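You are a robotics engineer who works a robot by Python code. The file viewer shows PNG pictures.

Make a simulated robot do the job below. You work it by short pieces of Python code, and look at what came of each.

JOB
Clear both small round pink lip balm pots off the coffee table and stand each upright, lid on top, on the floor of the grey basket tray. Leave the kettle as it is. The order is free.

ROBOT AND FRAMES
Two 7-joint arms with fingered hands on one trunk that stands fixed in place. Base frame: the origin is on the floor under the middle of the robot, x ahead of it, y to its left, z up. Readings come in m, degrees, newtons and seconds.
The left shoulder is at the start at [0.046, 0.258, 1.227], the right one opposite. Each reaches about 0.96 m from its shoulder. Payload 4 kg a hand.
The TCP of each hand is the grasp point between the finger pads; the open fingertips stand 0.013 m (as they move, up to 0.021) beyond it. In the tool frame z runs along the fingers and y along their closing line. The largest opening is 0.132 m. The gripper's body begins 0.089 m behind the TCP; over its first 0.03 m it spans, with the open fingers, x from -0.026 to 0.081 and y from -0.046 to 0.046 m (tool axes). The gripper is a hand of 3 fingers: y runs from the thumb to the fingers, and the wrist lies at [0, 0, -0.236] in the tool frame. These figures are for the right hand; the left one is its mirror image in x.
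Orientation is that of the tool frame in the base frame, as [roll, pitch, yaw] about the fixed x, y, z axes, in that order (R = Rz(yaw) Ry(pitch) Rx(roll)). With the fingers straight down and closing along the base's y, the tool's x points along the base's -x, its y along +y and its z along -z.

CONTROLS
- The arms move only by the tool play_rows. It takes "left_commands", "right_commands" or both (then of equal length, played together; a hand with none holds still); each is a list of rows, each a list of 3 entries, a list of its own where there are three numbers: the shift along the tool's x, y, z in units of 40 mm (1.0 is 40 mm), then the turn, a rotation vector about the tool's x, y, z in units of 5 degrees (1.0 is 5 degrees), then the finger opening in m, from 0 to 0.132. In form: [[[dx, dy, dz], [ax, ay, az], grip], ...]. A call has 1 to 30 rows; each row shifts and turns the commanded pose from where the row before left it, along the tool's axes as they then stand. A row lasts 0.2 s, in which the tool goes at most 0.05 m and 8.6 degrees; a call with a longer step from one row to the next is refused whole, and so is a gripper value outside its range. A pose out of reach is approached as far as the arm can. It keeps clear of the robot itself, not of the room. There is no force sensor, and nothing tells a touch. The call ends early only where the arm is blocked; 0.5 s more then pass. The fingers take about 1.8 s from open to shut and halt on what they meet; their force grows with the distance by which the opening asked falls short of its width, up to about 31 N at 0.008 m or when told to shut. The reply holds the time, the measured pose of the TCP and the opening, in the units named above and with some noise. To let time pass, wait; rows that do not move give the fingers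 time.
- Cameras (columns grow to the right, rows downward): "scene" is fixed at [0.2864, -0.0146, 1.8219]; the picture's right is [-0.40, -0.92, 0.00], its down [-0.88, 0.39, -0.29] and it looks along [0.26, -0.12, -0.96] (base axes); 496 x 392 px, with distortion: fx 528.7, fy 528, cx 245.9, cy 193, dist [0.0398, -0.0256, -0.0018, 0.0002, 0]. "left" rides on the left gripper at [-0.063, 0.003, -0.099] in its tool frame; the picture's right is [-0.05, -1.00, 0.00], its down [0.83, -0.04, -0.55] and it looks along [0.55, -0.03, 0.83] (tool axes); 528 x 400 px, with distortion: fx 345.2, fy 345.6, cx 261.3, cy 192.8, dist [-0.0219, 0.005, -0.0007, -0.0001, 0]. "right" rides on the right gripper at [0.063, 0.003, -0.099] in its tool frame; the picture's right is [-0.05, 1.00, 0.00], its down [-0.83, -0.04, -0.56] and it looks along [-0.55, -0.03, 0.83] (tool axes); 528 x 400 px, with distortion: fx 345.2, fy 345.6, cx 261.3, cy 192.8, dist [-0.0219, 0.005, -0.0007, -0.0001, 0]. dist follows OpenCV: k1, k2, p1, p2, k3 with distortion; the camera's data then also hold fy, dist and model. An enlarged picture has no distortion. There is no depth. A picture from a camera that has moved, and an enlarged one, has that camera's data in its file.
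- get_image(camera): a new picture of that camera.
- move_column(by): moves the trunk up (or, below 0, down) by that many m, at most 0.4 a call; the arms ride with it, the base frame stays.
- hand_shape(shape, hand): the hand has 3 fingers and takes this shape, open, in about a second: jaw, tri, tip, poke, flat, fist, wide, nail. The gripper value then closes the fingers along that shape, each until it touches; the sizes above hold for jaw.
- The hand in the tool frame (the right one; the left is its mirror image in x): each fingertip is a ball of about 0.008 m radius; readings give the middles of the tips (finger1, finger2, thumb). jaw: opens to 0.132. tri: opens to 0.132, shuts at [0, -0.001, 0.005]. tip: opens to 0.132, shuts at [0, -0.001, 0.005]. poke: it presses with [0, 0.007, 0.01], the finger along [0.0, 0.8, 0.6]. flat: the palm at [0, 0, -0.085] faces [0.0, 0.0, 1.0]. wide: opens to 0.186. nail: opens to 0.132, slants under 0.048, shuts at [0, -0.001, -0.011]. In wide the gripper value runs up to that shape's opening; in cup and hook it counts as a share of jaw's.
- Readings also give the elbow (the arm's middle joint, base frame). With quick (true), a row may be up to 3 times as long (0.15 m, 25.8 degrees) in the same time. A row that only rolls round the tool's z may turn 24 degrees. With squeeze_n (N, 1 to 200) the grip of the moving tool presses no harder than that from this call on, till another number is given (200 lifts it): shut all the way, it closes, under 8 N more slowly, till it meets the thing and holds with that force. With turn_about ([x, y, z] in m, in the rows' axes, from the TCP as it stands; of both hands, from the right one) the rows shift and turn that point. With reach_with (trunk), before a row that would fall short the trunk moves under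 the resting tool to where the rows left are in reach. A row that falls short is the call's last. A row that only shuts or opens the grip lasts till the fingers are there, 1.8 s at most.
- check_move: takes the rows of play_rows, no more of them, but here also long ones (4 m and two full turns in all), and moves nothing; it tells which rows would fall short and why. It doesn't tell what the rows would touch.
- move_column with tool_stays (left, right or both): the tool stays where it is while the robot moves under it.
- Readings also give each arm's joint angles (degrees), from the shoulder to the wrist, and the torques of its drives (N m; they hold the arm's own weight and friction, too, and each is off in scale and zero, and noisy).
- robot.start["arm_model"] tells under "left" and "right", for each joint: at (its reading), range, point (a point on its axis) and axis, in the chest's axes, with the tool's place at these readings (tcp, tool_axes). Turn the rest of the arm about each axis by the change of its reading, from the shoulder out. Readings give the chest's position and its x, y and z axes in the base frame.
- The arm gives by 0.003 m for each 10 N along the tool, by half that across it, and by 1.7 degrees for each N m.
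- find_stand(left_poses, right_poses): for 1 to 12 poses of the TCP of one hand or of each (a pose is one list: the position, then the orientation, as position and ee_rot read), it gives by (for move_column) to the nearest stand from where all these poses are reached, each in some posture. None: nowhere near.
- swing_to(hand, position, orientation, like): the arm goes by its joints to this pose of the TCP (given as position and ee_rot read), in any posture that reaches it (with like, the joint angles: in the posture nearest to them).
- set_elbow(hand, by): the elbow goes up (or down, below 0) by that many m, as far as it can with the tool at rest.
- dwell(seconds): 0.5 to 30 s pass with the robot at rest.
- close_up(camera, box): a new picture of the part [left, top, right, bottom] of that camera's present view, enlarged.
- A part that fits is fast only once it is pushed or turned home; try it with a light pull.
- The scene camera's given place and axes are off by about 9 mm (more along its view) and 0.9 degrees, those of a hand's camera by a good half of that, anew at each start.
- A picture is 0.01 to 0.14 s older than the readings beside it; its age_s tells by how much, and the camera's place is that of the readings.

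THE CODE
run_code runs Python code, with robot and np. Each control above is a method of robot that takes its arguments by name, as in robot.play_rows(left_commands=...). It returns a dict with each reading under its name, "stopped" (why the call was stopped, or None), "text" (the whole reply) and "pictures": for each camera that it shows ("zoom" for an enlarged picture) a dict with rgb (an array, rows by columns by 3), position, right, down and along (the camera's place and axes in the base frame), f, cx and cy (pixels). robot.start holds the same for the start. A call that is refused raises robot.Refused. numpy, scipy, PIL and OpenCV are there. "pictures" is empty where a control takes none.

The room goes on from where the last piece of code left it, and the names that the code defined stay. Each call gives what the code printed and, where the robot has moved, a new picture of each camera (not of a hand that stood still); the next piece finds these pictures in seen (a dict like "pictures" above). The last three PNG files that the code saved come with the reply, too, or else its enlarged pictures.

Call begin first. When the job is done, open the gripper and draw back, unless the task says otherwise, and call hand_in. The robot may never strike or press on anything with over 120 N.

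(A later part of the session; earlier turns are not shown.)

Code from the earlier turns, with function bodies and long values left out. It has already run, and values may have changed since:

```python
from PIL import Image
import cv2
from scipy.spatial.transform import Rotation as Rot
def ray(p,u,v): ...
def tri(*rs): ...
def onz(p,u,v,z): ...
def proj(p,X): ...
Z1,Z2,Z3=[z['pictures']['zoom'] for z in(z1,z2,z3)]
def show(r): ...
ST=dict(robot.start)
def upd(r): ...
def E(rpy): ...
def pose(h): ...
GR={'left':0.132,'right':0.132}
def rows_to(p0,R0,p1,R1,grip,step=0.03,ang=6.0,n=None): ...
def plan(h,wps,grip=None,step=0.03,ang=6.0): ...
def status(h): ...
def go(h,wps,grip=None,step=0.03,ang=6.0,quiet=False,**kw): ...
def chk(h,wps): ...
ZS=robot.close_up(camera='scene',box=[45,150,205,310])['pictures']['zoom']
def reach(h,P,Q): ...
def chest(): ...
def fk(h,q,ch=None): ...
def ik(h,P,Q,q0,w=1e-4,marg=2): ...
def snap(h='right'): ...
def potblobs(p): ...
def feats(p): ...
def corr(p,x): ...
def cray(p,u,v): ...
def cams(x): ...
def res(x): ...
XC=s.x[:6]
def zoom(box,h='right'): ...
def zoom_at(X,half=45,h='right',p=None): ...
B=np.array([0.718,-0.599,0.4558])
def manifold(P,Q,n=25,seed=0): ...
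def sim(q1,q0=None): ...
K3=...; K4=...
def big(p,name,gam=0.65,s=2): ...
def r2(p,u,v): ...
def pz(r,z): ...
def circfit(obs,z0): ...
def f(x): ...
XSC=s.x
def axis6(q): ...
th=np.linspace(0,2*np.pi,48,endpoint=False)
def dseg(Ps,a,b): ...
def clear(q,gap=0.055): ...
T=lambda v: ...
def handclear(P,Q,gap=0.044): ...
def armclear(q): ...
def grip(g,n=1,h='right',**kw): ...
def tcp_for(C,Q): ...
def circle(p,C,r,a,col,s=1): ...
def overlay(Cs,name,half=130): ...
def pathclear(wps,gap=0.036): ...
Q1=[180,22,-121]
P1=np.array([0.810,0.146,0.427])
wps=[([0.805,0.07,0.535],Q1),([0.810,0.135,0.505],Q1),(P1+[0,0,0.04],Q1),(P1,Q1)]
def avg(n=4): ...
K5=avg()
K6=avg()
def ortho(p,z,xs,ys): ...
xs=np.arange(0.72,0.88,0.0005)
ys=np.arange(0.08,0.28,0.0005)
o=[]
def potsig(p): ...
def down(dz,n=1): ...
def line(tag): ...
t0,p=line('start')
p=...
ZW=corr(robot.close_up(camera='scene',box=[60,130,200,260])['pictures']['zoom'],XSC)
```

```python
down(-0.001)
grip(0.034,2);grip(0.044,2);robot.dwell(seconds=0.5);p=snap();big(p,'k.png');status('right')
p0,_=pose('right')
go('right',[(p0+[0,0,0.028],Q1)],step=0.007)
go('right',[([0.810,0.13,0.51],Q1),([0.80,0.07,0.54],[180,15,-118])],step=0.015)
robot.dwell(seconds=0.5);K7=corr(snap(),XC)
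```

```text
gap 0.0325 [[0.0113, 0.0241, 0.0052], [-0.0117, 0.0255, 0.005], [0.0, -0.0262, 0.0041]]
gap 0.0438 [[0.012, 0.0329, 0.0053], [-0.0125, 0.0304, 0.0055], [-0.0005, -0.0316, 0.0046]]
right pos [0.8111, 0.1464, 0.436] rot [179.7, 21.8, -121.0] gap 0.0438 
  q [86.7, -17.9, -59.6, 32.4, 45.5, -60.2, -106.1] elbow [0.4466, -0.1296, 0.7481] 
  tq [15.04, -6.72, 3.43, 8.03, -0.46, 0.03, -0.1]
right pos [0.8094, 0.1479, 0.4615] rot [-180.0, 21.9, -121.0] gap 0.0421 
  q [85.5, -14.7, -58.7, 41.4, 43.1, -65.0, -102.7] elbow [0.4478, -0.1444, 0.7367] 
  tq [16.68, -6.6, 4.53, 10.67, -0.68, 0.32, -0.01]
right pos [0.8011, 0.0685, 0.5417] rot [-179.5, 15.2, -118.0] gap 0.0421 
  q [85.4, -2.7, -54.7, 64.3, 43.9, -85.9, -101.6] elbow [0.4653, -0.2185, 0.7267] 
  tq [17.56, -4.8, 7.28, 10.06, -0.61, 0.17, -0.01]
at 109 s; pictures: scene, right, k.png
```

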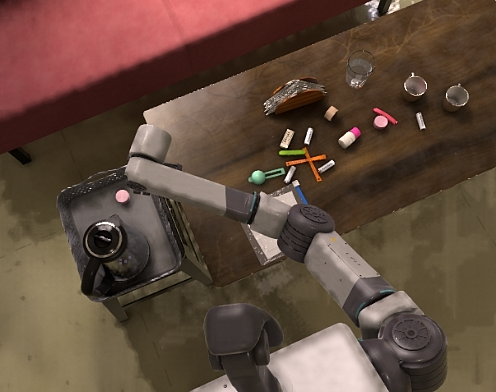

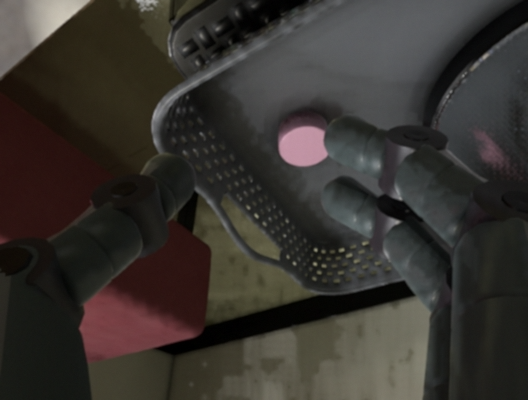

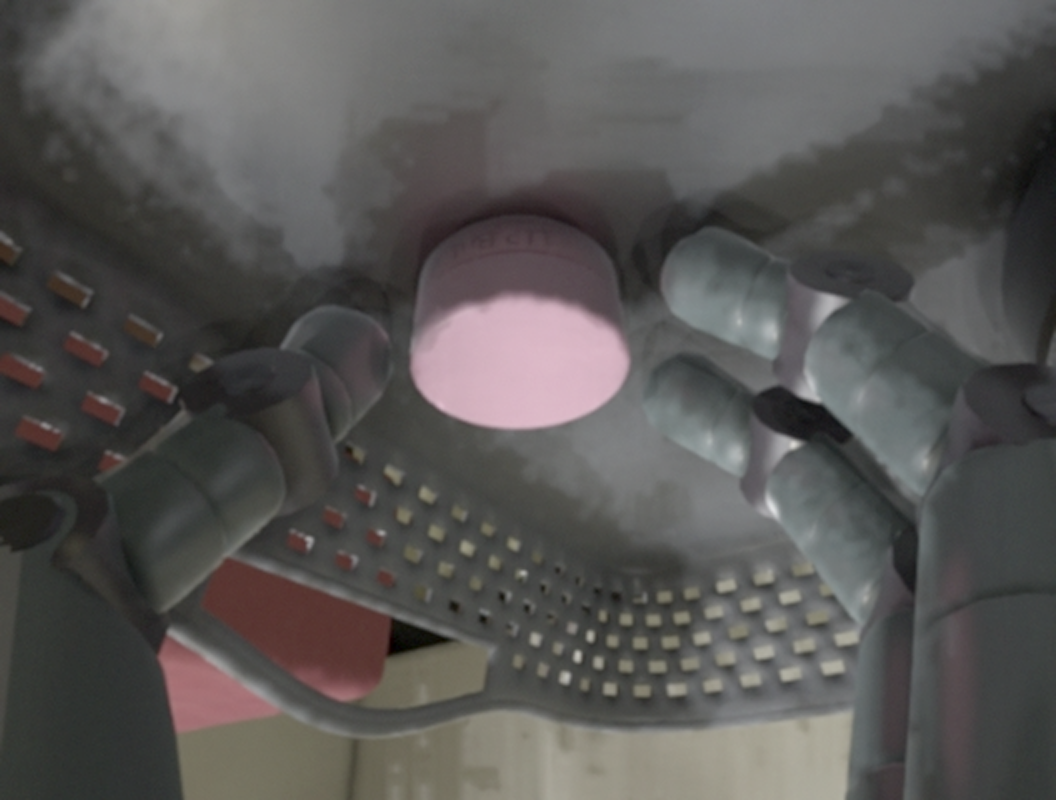

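```python
PR=corr(p,XC)
print('pot1',tri(ray(PR,260,178),ray(K7,303,146)), onz(PR,260,178,0.4385),onz(K7,303,146,0.4385))
CL=np.array([[0.697,-0.634],[0.7215,-0.6257],[0.740,-0.616],[0.758,-0.6003]])
CLP=np.vstack([np.c_[np.linspace(CL[i],CL[i+1],12),np.full(12,z)] for i in range(3) for z in(0.44,0.445,0.45)])
for yaw in range(100,181,10):
    Q=E([180,15,yaw]);G=tcp_for([B[0],B[1],0.4492],[180,15,yaw]);g=0.044/2+0.008
    print(yaw,[round(float(dseg(CLP,G+Q.apply([x,s*g,0.005]),G+Q.apply([x,s*(g+0.012),-0.015]))-0.0085),4) for x,s in((0.012,1),(-0.012,1),(0,-1))])
go('right',[([0.78,-0.04,0.58],[180,18,-125]),([0.73,-0.22,0.59],[180,20,-150]),([0.68,-0.42,0.59],[180,17,175]),([0.69,-0.57,0.56],[180,12,145])],grip=0.046)
robot.dwell(seconds=0.5);OV=overlay([B],'o.png',110)
```

```text
pot1 (array([0.8149, 0.1535, 0.4313]), [0.0003, 0.0003]) [0.8098 0.145  0.4385] [0.8126 0.1479 0.4385]
100 [0.0132, -0.0058, 0.0224]
110 [0.0188, -0.0026, 0.0172]
120 [0.0243, 0.0017, 0.012]
130 [0.0297, 0.0066, 0.0069]
140 [0.0348, 0.012, 0.0021]
150 [0.0393, 0.0176, -0.0024]
160 [0.0433, 0.0232, -0.0061]
170 [0.0465, 0.0286, -0.008]
180 [0.0487, 0.0337, -0.0061]
right pos [0.6913, -0.5702, 0.5571] rot [-180.0, 11.6, 145.1] gap 0.0438 
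  q [49.3, 44.2, -3.9, 94.1, 38.2, -99.4, -51.0] elbow [0.2835, -0.4943, 0.6864] 
  tq [12.06, 10.59, 8.79, 8.72, -0.7, 0.19, -0.05]
tip [ 0.7005 -0.5397  0.5489]
tip [ 0.7196 -0.5529  0.5542]
tip [ 0.6735 -0.5971  0.5523]
at 116 s; pictures: scene, right, o.png
```

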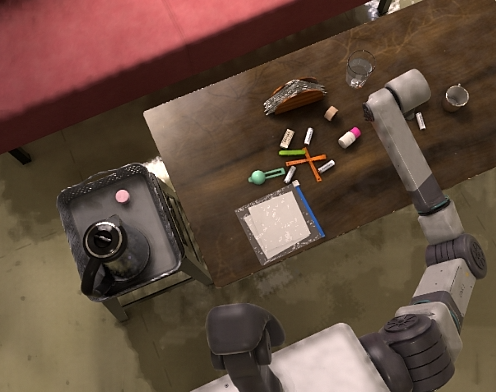

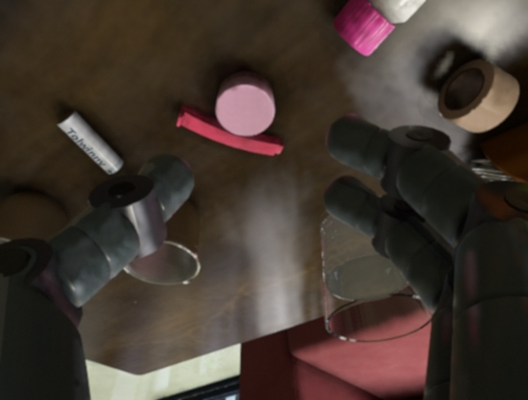

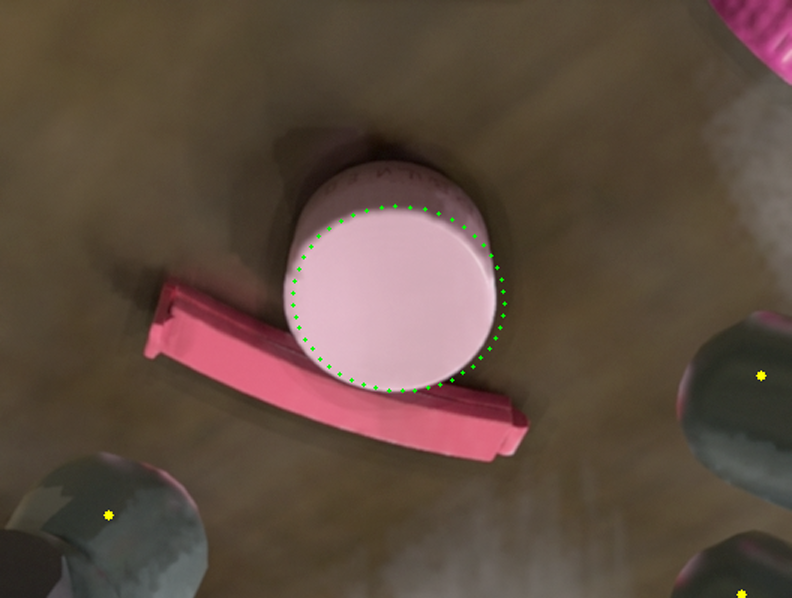

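```python
QB=[180,16,130];GB=tcp_for([B[0]-0.0005,B[1]-0.0006,0.4499],QB);print(GB)
wps=[(GB+[0,0,0.07],QB),(GB+[0,0,0.025],QB)]
r=chk('right',wps+[(GB,QB)])
if 'every row' in r['text']:
    go('right',wps,grip=0.047,step=0.015);robot.dwell(seconds=0.5);OV=overlay([B],'o.png',150)
    P,Q=pose('right');a=(255*(OV['rgb']/255.)**0.75).astype(np.uint8);circle(OV,B,0.0183,a,(0,255,0))
    for t in ST['right_fingertips']:
        X=P+Q.apply(t);X[2]=0.448;circle(OV,X,0.0085,a,(255,255,0))
    Image.fromarray(cv2.resize(a,None,fx=1.5,fy=1.5,interpolation=cv2.INTER_CUBIC)).save('o.png')
```

```text
[ 0.71670271 -0.59864982  0.45422568]
4 every row is in reach
right fingertips at the last pose, as now bent (base frame): [[0.734, -0.572, 0.446], [0.748, -0.589, 0.454], [0.693, -0.62, 0.45]]
right pos [0.717, -0.5987, 0.4802] rot [-179.9, 15.9, 129.9] gap 0.0452 
  q [51.6, 39.5, -9.1, 80.4, 28.1, -87.3, -39.5] elbow [0.3018, -0.4677, 0.6732] 
  tq [11.93, 10.7, 8.76, 10.32, -0.81, 0.2, -0.04]
tip [ 0.7346 -0.5717  0.4715]
tip [ 0.7483 -0.5886  0.479 ]
tip [ 0.693  -0.6202  0.4755]
at 118 s; pictures: scene, right, o.png
```

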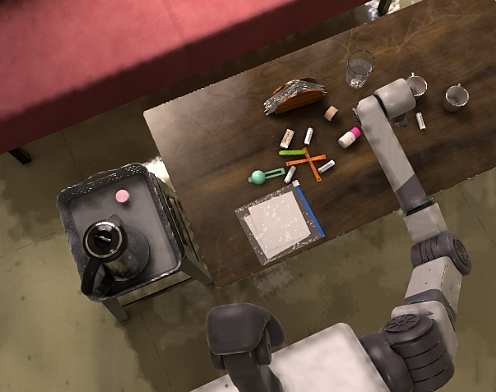

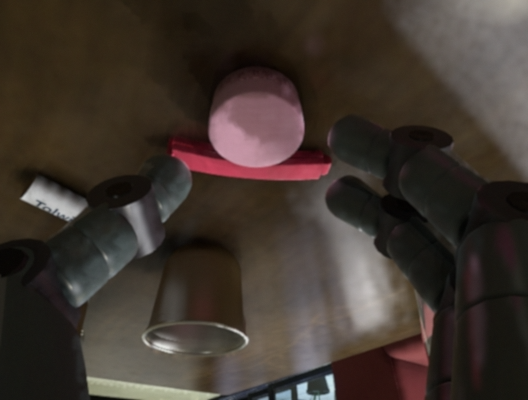

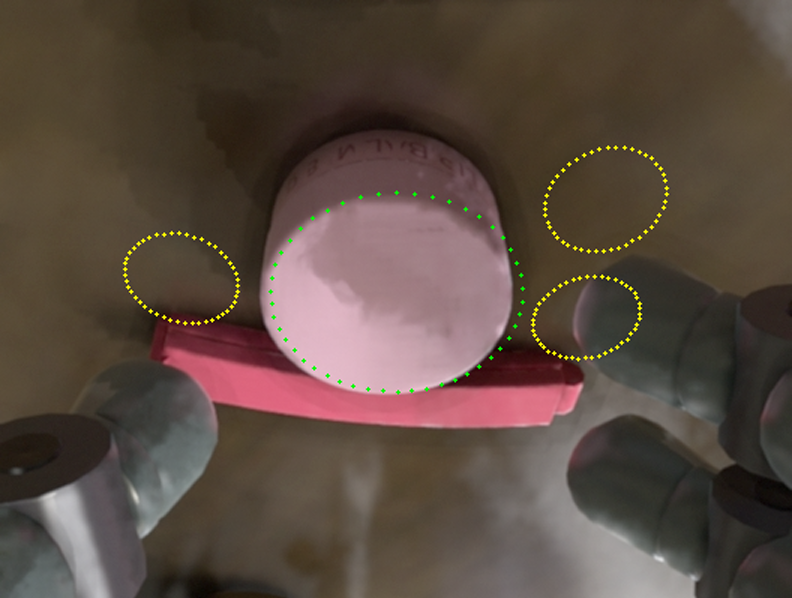

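```python
GB2=GB+[-0.0003,-0.0002,0]
go('right',[(GB2+[0,0,0.008],QB)],step=0.006)
go('right',[(GB2,QB)],step=0.003);H_=snap()
grip(0.040,2)
grip(0.0,1,squeeze_n=10);robot.dwell(seconds=0.6)
H0=snap();status('right');GPOSE2=pose('right');print(ST['right_fingertips'])
go('right',[(GB2+[0,0,0.035],QB)],step=0.008);robot.dwell(seconds=0.5);H1=snap();print(ST['right_fingertips'])
Image.fromarray((255*(np.hstack([H_['rgb'],H0['rgb'],H1['rgb']])/255.)**0.7).astype(np.uint8)).save('h.png')
```

```text
right pos [0.7167, -0.5979, 0.4628] rot [179.9, 16.3, 130.6] gap 0.0452 
  q [50.9, 39.0, -9.7, 78.9, 27.6, -84.5, -39.9] elbow [0.2986, -0.4686, 0.6692] 
  tq [12.55, 9.84, 7.78, 10.0, -0.84, 0.2, -0.04]
right pos [0.7151, -0.5994, 0.4542] rot [-179.8, 15.8, 129.6] gap 0.0453 
  q [51.2, 38.6, -10.2, 77.6, 27.3, -84.1, -39.3] elbow [0.299, -0.467, 0.6683] 
  tq [12.46, 10.43, 8.33, 10.24, -0.82, 0.22, -0.04]
gap 0.0406 [[0.0126, 0.0285, 0.0049], [-0.0122, 0.028, 0.0049], [0.0005, -0.0288, 0.004]]
gap 0.0317 [[0.0121, 0.0254, 0.0046], [-0.0126, 0.0222, 0.0059], [-0.0001, -0.0258, 0.0036]]
right pos [0.7157, -0.5993, 0.4544] rot [-179.8, 15.8, 129.6] gap 0.0317 
  q [51.2, 38.6, -10.2, 77.6, 27.3, -84.1, -39.3] elbow [0.299, -0.467, 0.6683] 
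  tq [12.4, 10.23, 7.76, 9.89, -0.68, 0.11, -0.06]
[[0.0121, 0.0254, 0.0046], [-0.0126, 0.0222, 0.0059], [-0.0001, -0.0258, 0.0036]]
right pos [0.7174, -0.5999, 0.4886] rot [179.9, 16.0, 129.8] gap 0.0297 
  q [51.5, 39.9, -8.7, 81.6, 28.5, -88.0, -39.4] elbow [0.3002, -0.4744, 0.6748] 
  tq [12.49, 9.95, 7.79, 9.89, -0.81, 0.13, 0.02]
[[0.0119, 0.0244, 0.0045], [-0.0126, 0.0222, 0.0059], [0.0, -0.023, 0.0045]]
at 124 s; pictures: scene, right, h.png
```

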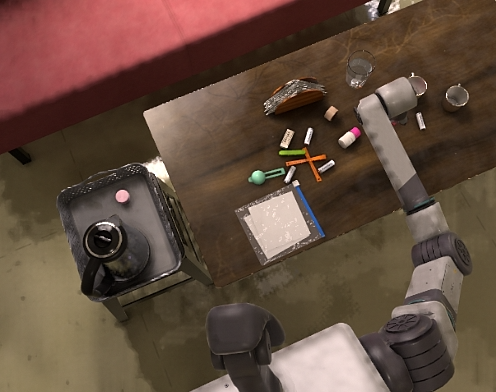

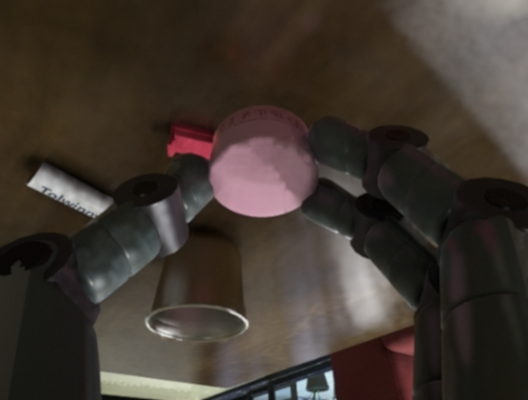

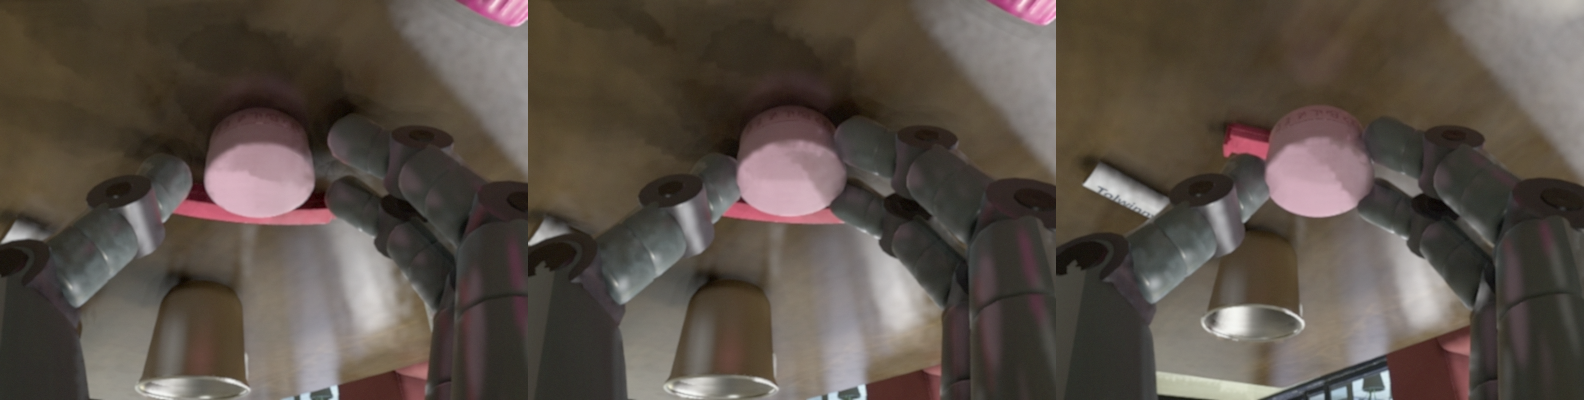

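```python
go('right',[([0.70,-0.58,0.58],[180,16,140])],step=0.02)
Q2=[180,16,-99];P2=np.array([0.772,0.112,0.437])
wps=[([0.68,-0.42,0.59],[180,17,180]),([0.73,-0.22,0.59],[180,18,-145]),([0.765,-0.04,0.57],[180,17,-110])]
wps2=[([0.775,0.07,0.535],Q2),([0.774,0.11,0.50],Q2),(P2+[0,0,0.03],Q2),(P2,Q2)]
r=chk('right',wps+wps2)
if 'every row' in r['text']:
    go('right',wps,step=0.025,ang=5)
    pathclear(wps2);print('open',handclear(P2,E(Q2),0.045))
    C1=np.array([0.8115,0.147]);POT1=np.vstack([np.c_[C1[0]+0.0183*np.cos(th),C1[1]+0.0183*np.sin(th),np.full(48,z)] for z in(0.425,0.432,0.439)])
    Q=E(Q2);g=0.045/2+0.008
    print('to pot 1',[round(float(dseg(POT1,P2+Q.apply([x,s*g,0.005]),P2+Q.apply([x,s*(g+0.012),-0.015]))-0.009),4) for x,s in((0.012,1),(-0.012,1),(0,-1))])
```

```text
right pos [0.6991, -0.5794, 0.5806] rot [-179.9, 15.9, 140.3] gap 0.0295 
  q [49.7, 43.9, -3.3, 95.6, 34.3, -99.1, -46.7] elbow [0.2872, -0.4923, 0.6873] 
  tq [12.05, 10.33, 8.83, 9.54, -0.7, 0.1, 0.01]
17 every row is in reach
right fingertips at the last pose, as now bent (base frame): [[0.749, 0.105, 0.428], [0.754, 0.128, 0.435], [0.797, 0.109, 0.433]]
right pos [0.7643, -0.0405, 0.5691] rot [-179.8, 17.0, -109.9] gap 0.0295 
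  q [78.1, 14.7, -48.1, 88.5, 50.4, -94.0, -109.5] elbow [0.4343, -0.3219, 0.6981] 
  tq [16.42, -2.07, 8.76, 10.07, -0.61, 0.27, 0.02]
[ 0.768 -0.004  0.558] 0.092 Rf2 (0.208, 0.215) [  80.   11.  -51.   83.   50.  -92. -112.] 0.0
[0.771 0.032 0.547] 0.07 Rf2 (0.177, 0.184) [  82.    6.  -53.   76.   50.  -90. -116.] 0.0
[0.775 0.07  0.535] 0.051 Rf1 (0.147, 0.153) [  85.    0.  -56.   67.   51.  -87. -119.] 0.0
[0.775 0.083 0.523] 0.041 Rf1 (0.13, 0.136) [  85.   -2.  -57.   64.   50.  -85. -120.] 0.0
[0.774 0.096 0.512] 0.036 Rf1 (0.114, 0.119) [  85.   -4.  -58.   61.   50.  -83. -120.] 0.0
[0.774 0.11  0.5  ] 0.034 Kf2b (0.097, 0.102) [  85.   -6.  -59.   57.   50.  -81. -120.] 0.0
[0.773 0.111 0.489] 0.031 Kf2b (0.087, 0.093) [  85.   -7.  -59.   56.   50.  -80. -121.] 0.0
[0.773 0.111 0.478] 0.029 Kf2b (0.077, 0.084) [  85.   -7.  -60.   54.   49.  -78. -121.] 0.0
[0.772 0.112 0.467] 0.027 Kf2b (0.067, 0.074) [  84.   -8.  -60.   52.   49.  -77. -122.] 0.0
[0.772 0.112 0.457] 0.025 Kf2b (0.06, 0.066) [  84.   -8.  -60.   51.   49.  -76. -123.] 0.0
[0.772 0.112 0.447] 0.024 Kf2b (0.052, 0.058) [  84.   -9.  -61.   49.   49.  -74. -124.] 0.0
[0.772 0.112 0.437] 0.019 Rthb (0.045, 0.05) [  84.  -10.  -61.   47.   50.  -73. -124.] 0.0
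open (np.float64(0.01866257188557414), 'Rthb', np.float64(0.6998016542469286))
to pot 1 [0.0546, 0.0426, 0.0122]
at 131 s; pictures: scene, right
```

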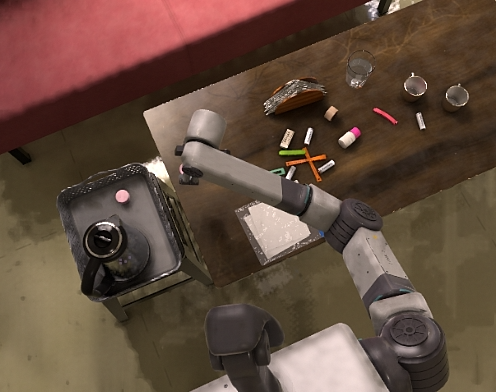

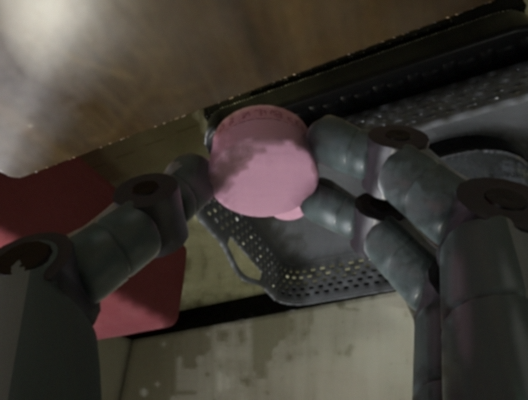

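```python
P2=np.array([0.772,0.113,0.437])
go('right',[([0.775,0.07,0.535],Q2),([0.774,0.11,0.50],Q2),(P2+[0,0,0.03],Q2)],step=0.012)
go('right',[(P2+[0,0,0.006],Q2)],step=0.006);t0,p=line('start')
for i in range(6):
    down(0.0015);t,p=line(i)
    if t[0]<t0[0]-1.1 and t[3]<t0[3]-1.0: print('touch');break
big(p,'k.png')
```

```text
right pos [0.7735, 0.1119, 0.4674] rot [-179.5, 15.7, -99.2] gap 0.029 
  q [84.3, -7.9, -60.1, 52.7, 48.8, -77.0, -121.5] elbow [0.4506, -0.1851, 0.7238] 
  tq [17.54, -6.41, 6.95, 10.42, -0.61, 0.22, -0.01]
right pos [0.7728, 0.1137, 0.4449] rot [179.6, 16.2, -99.1] gap 0.029 
  q [84.2, -9.7, -60.4, 47.5, 49.9, -74.0, -124.2] elbow [0.4493, -0.1727, 0.7264] 
  tq [16.69, -6.43, 6.12, 10.07, -0.61, 0.1, 0.01]
start [0.7728 0.1137 0.4449] 16.2 [ 1.669e+01 -6.430e+00  6.120e+00  1.007e+01 -6.100e-01  1.000e-01
  1.000e-02] [0.0046 0.0046 0.0045] ([254.9, 167.8], 11802)
0 [0.7726 0.1148 0.4424] 16.2 [17.86 -6.92  5.6  10.14 -0.55  0.21 -0.04] [0.0046 0.0046 0.0045] ([255.1, 167.6], 11802)
1 [0.7722 0.1152 0.4408] 16.2 [18.06 -6.62  5.8  10.14 -0.61  0.21 -0.05] [0.0046 0.0046 0.0045] ([255.1, 167.5], 11814)
2 [0.7713 0.1144 0.439 ] 16.2 [17.62 -6.38  5.98 10.22 -0.61  0.21 -0.02] [0.0046 0.0046 0.0045] ([255.1, 167.3], 11859)
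3 [0.7724 0.1142 0.4374] 16.2 [17.07 -7.    5.47  9.67 -0.57  0.22 -0.09] [0.0046 0.0046 0.0045] ([255.2, 165.6], 12416)
4 [0.7727 0.114  0.4374] 16.2 [16.1  -5.65  5.23  8.58 -0.58  0.15 -0.07] [0.0046 0.0044 0.0045] ([255.4, 165.8], 12509)
5 [0.7724 0.1143 0.4371] 16.3 [16.12 -5.83  4.54  7.59 -0.49  0.11 -0.07] [0.0046 0.0044 0.0045] ([255.8, 166.2], 12677)
at 140 s; pictures: scene, right, k.png
```

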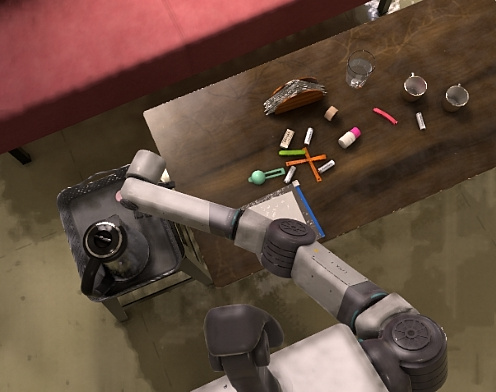

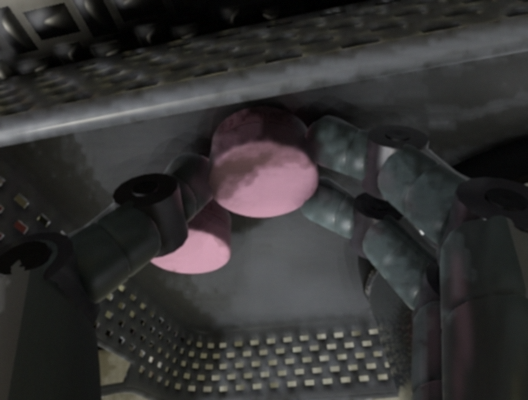

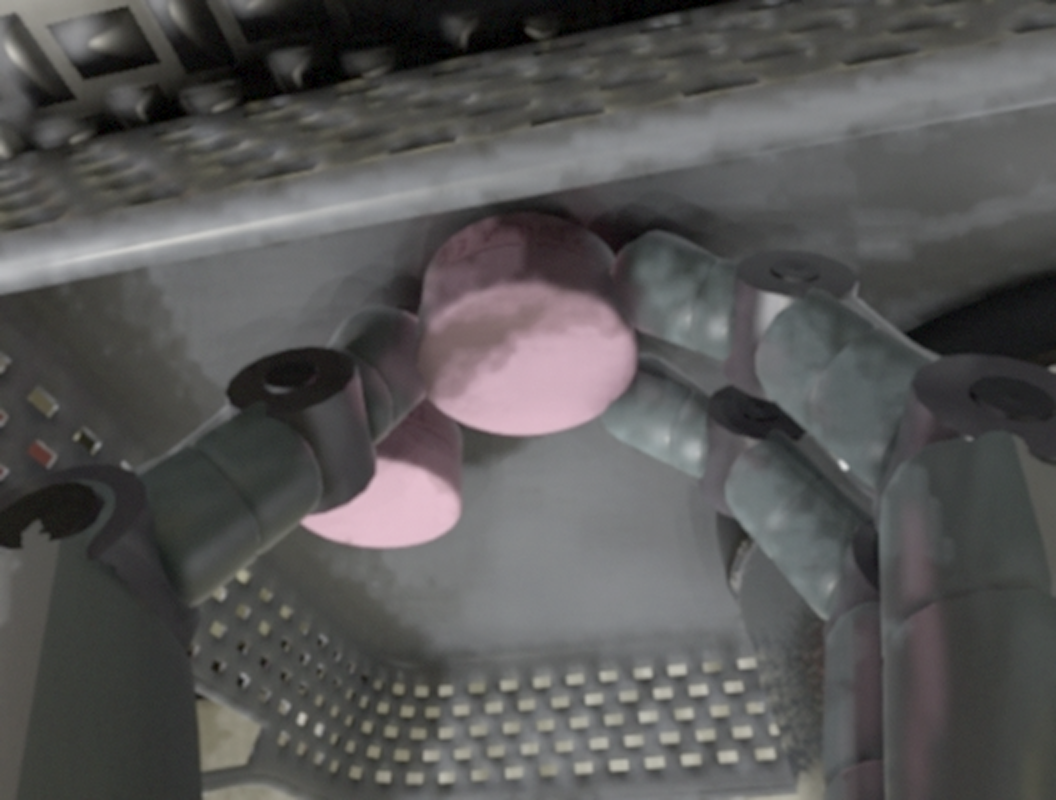

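```python
down(-0.0015)
grip(0.035,2);grip(0.044,2);robot.dwell(seconds=0.5);PR2=corr(snap(),XC);status('right')
p0,_=pose('right')
go('right',[(p0+[0,0,0.03],Q2)],step=0.007)
go('right',[([0.775,0.105,0.52],Q2),([0.785,0.04,0.57],[180,10,-105])],step=0.015)
grip(0.132,1,squeeze_n=200);robot.dwell(seconds=1)
K8=corr(snap(),XC);Z8=zoom_at([0.79,0.13,0.43],75)
```

```text
gap 0.0343 [[0.0118, 0.0261, 0.0042], [-0.0116, 0.0235, 0.0049], [0.0002, -0.026, 0.0033]]
gap 0.0449 [[0.0129, 0.0318, 0.0044], [-0.0117, 0.029, 0.0049], [0.0, -0.0313, 0.0037]]
right pos [0.7723, 0.1143, 0.437] rot [179.5, 16.2, -99.0] gap 0.0449 
  q [84.1, -10.3, -60.6, 45.7, 49.9, -72.9, -124.9] elbow [0.4498, -0.1698, 0.7243] 
  tq [17.38, -6.27, 5.65, 9.49, -0.54, 0.16, -0.04]
right pos [0.7717, 0.1137, 0.4662] rot [180.0, 16.0, -99.0] gap 0.0435 
  q [84.3, -8.3, -59.7, 52.1, 49.1, -77.0, -122.2] elbow [0.4541, -0.1825, 0.7269] 
  tq [17.48, -6.19, 6.39, 10.26, -0.47, 0.11, -0.04]
right pos [0.786, 0.0396, 0.5703] rot [-180.0, 10.1, -104.7] gap 0.0435 
  q [88.0, 0.2, -54.6, 68.1, 49.1, -94.8, -113.4] elbow [0.4733, -0.2341, 0.7402] 
  tq [18.18, -4.9, 7.78, 9.38, -0.59, 0.07, -0.04]
gap 0.1318 [[0.0118, 0.074, 0.0042], [-0.0126, 0.0742, 0.0055], [-0.0003, -0.075, 0.004]]
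at 149 s; pictures: scene, right, 320_zoom.png
```

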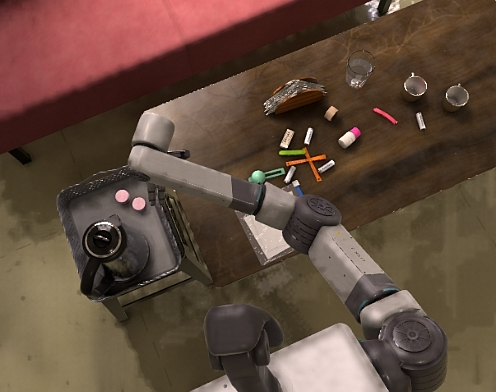

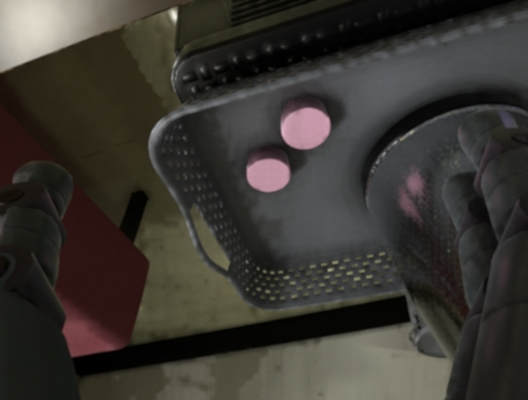

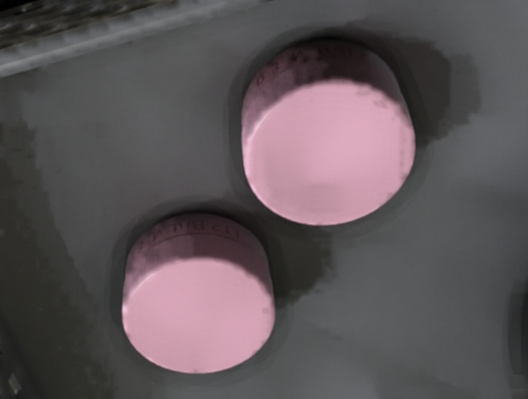

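```python
wps=[([0.76,-0.08,0.62],[180,16,-125]),([0.68,-0.28,0.64],[180,22,-160]),([0.52,-0.55,0.66],[180,25,175])]
r=chk('right',wps)
if 'every row' in r['text']: go('right',wps)
robot.dwell(seconds=1)
ZE=robot.close_up(camera='scene',box=[45,150,205,310])['pictures']['zoom']
ZE2=robot.close_up(camera='scene',box=[320,70,440,170])['pictures']['zoom']
Image.fromarray(np.vstack([np.hstack([ZS['rgb'],ZE['rgb']]),np.hstack([Z1['rgb'],ZE2['rgb']])])).save('cmp.png')
```

```text
13 every row is in reach
right fingertips at the last pose, as now bent (base frame): [[0.515, -0.474, 0.648], [0.537, -0.476, 0.658], [0.512, -0.624, 0.654]]
right pos [0.5168, -0.5501, 0.6572] rot [179.8, 25.1, 174.9] gap 0.1319 
  q [9.9, 36.1, 41.0, 136.5, 51.0, -102.7, -82.3] elbow [0.105, -0.4747, 0.6551] 
  tq [3.32, 10.44, 7.49, 7.52, -0.62, 0.33, 0.01]
at 156 s; pictures: scene, right, cmp.png
```

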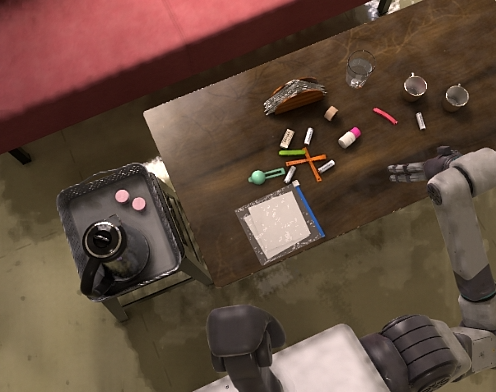

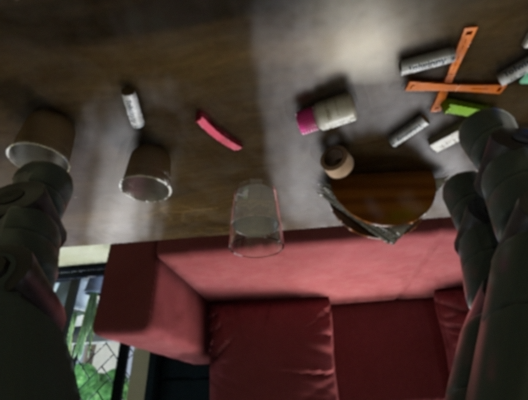

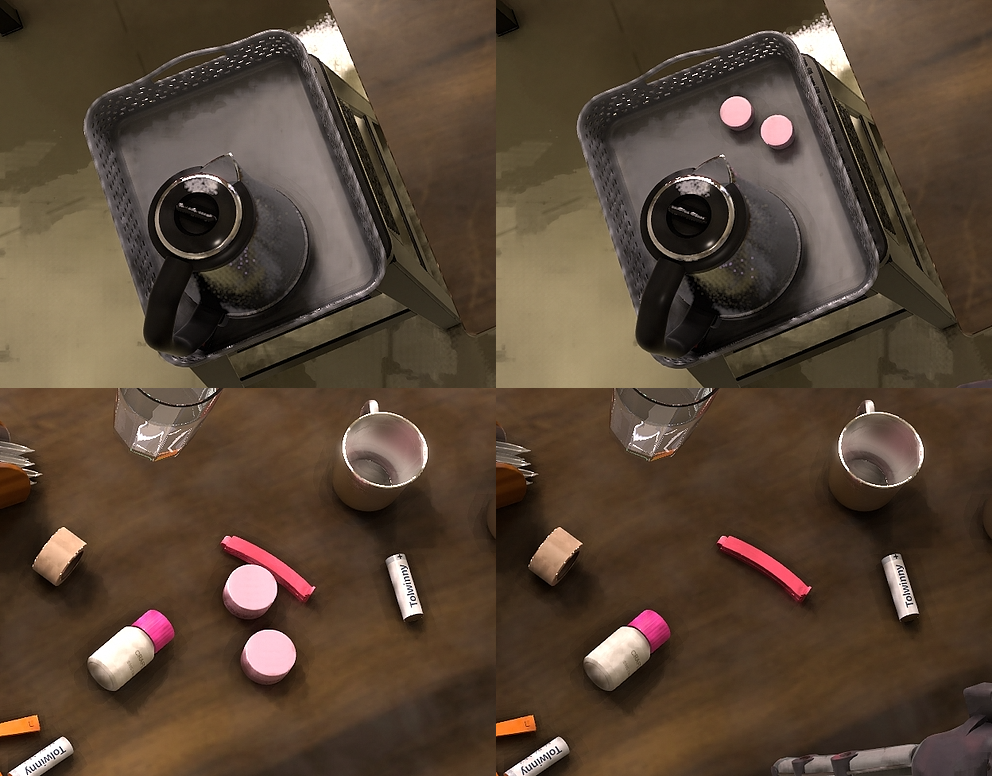

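```python
g0=cv2.cvtColor(ZS['rgb'],cv2.COLOR_RGB2GRAY).astype(np.float32);g1=cv2.cvtColor(ZE['rgb'],cv2.COLOR_RGB2GRAY).astype(np.float32)
for nm,(u,v,h) in {'kettle top':(197,215,50),'kettle handle':(165,320,30),'basket far-left':(105,115,25),'basket far-right':(280,45,20),'basket near-right':(365,285,22),'stool leg':(430,315,30),'stool leg2':(235,372,12),'table edge':(335,22,16)}.items():
    T_=g0[v-h:v+h,u-h:u+h];y0=max(0,v-h-8);x0=max(0,u-h-8)
    m=cv2.matchTemplate(g1[y0:v+h+8,x0:u+h+8],T_,cv2.TM_CCOEFF_NORMED);_,mx,_,l=cv2.minMaxLoc(m)
    d=np.array([l[0]+x0-(u-h),l[1]+y0-(v-h)]);print(nm,d,round(mx,2),'mm',(d*1.4/ZS['f']*1000).round(1))
```

```text
kettle top [-4  2] 0.91 mm [-4.4  2.2]
kettle handle [-4  1] 0.97 mm [-4.4  1.1]
basket far-left [-3  1] 0.81 mm [-3.3  1.1]
basket far-right [-3  1] 0.75 mm [-3.3  1.1]
basket near-right [-2  1] 0.89 mm [-2.2  1.1]
stool leg [0 0] 1.0 mm [0. 0.]
stool leg2 [0 0] 0.99 mm [0. 0.]
table edge [0 0] 1.0 mm [0. 0.]
at 156 s; pictures: none, as the robot has not moved
```

Request:
hand_in()

```text
Handed in.
```

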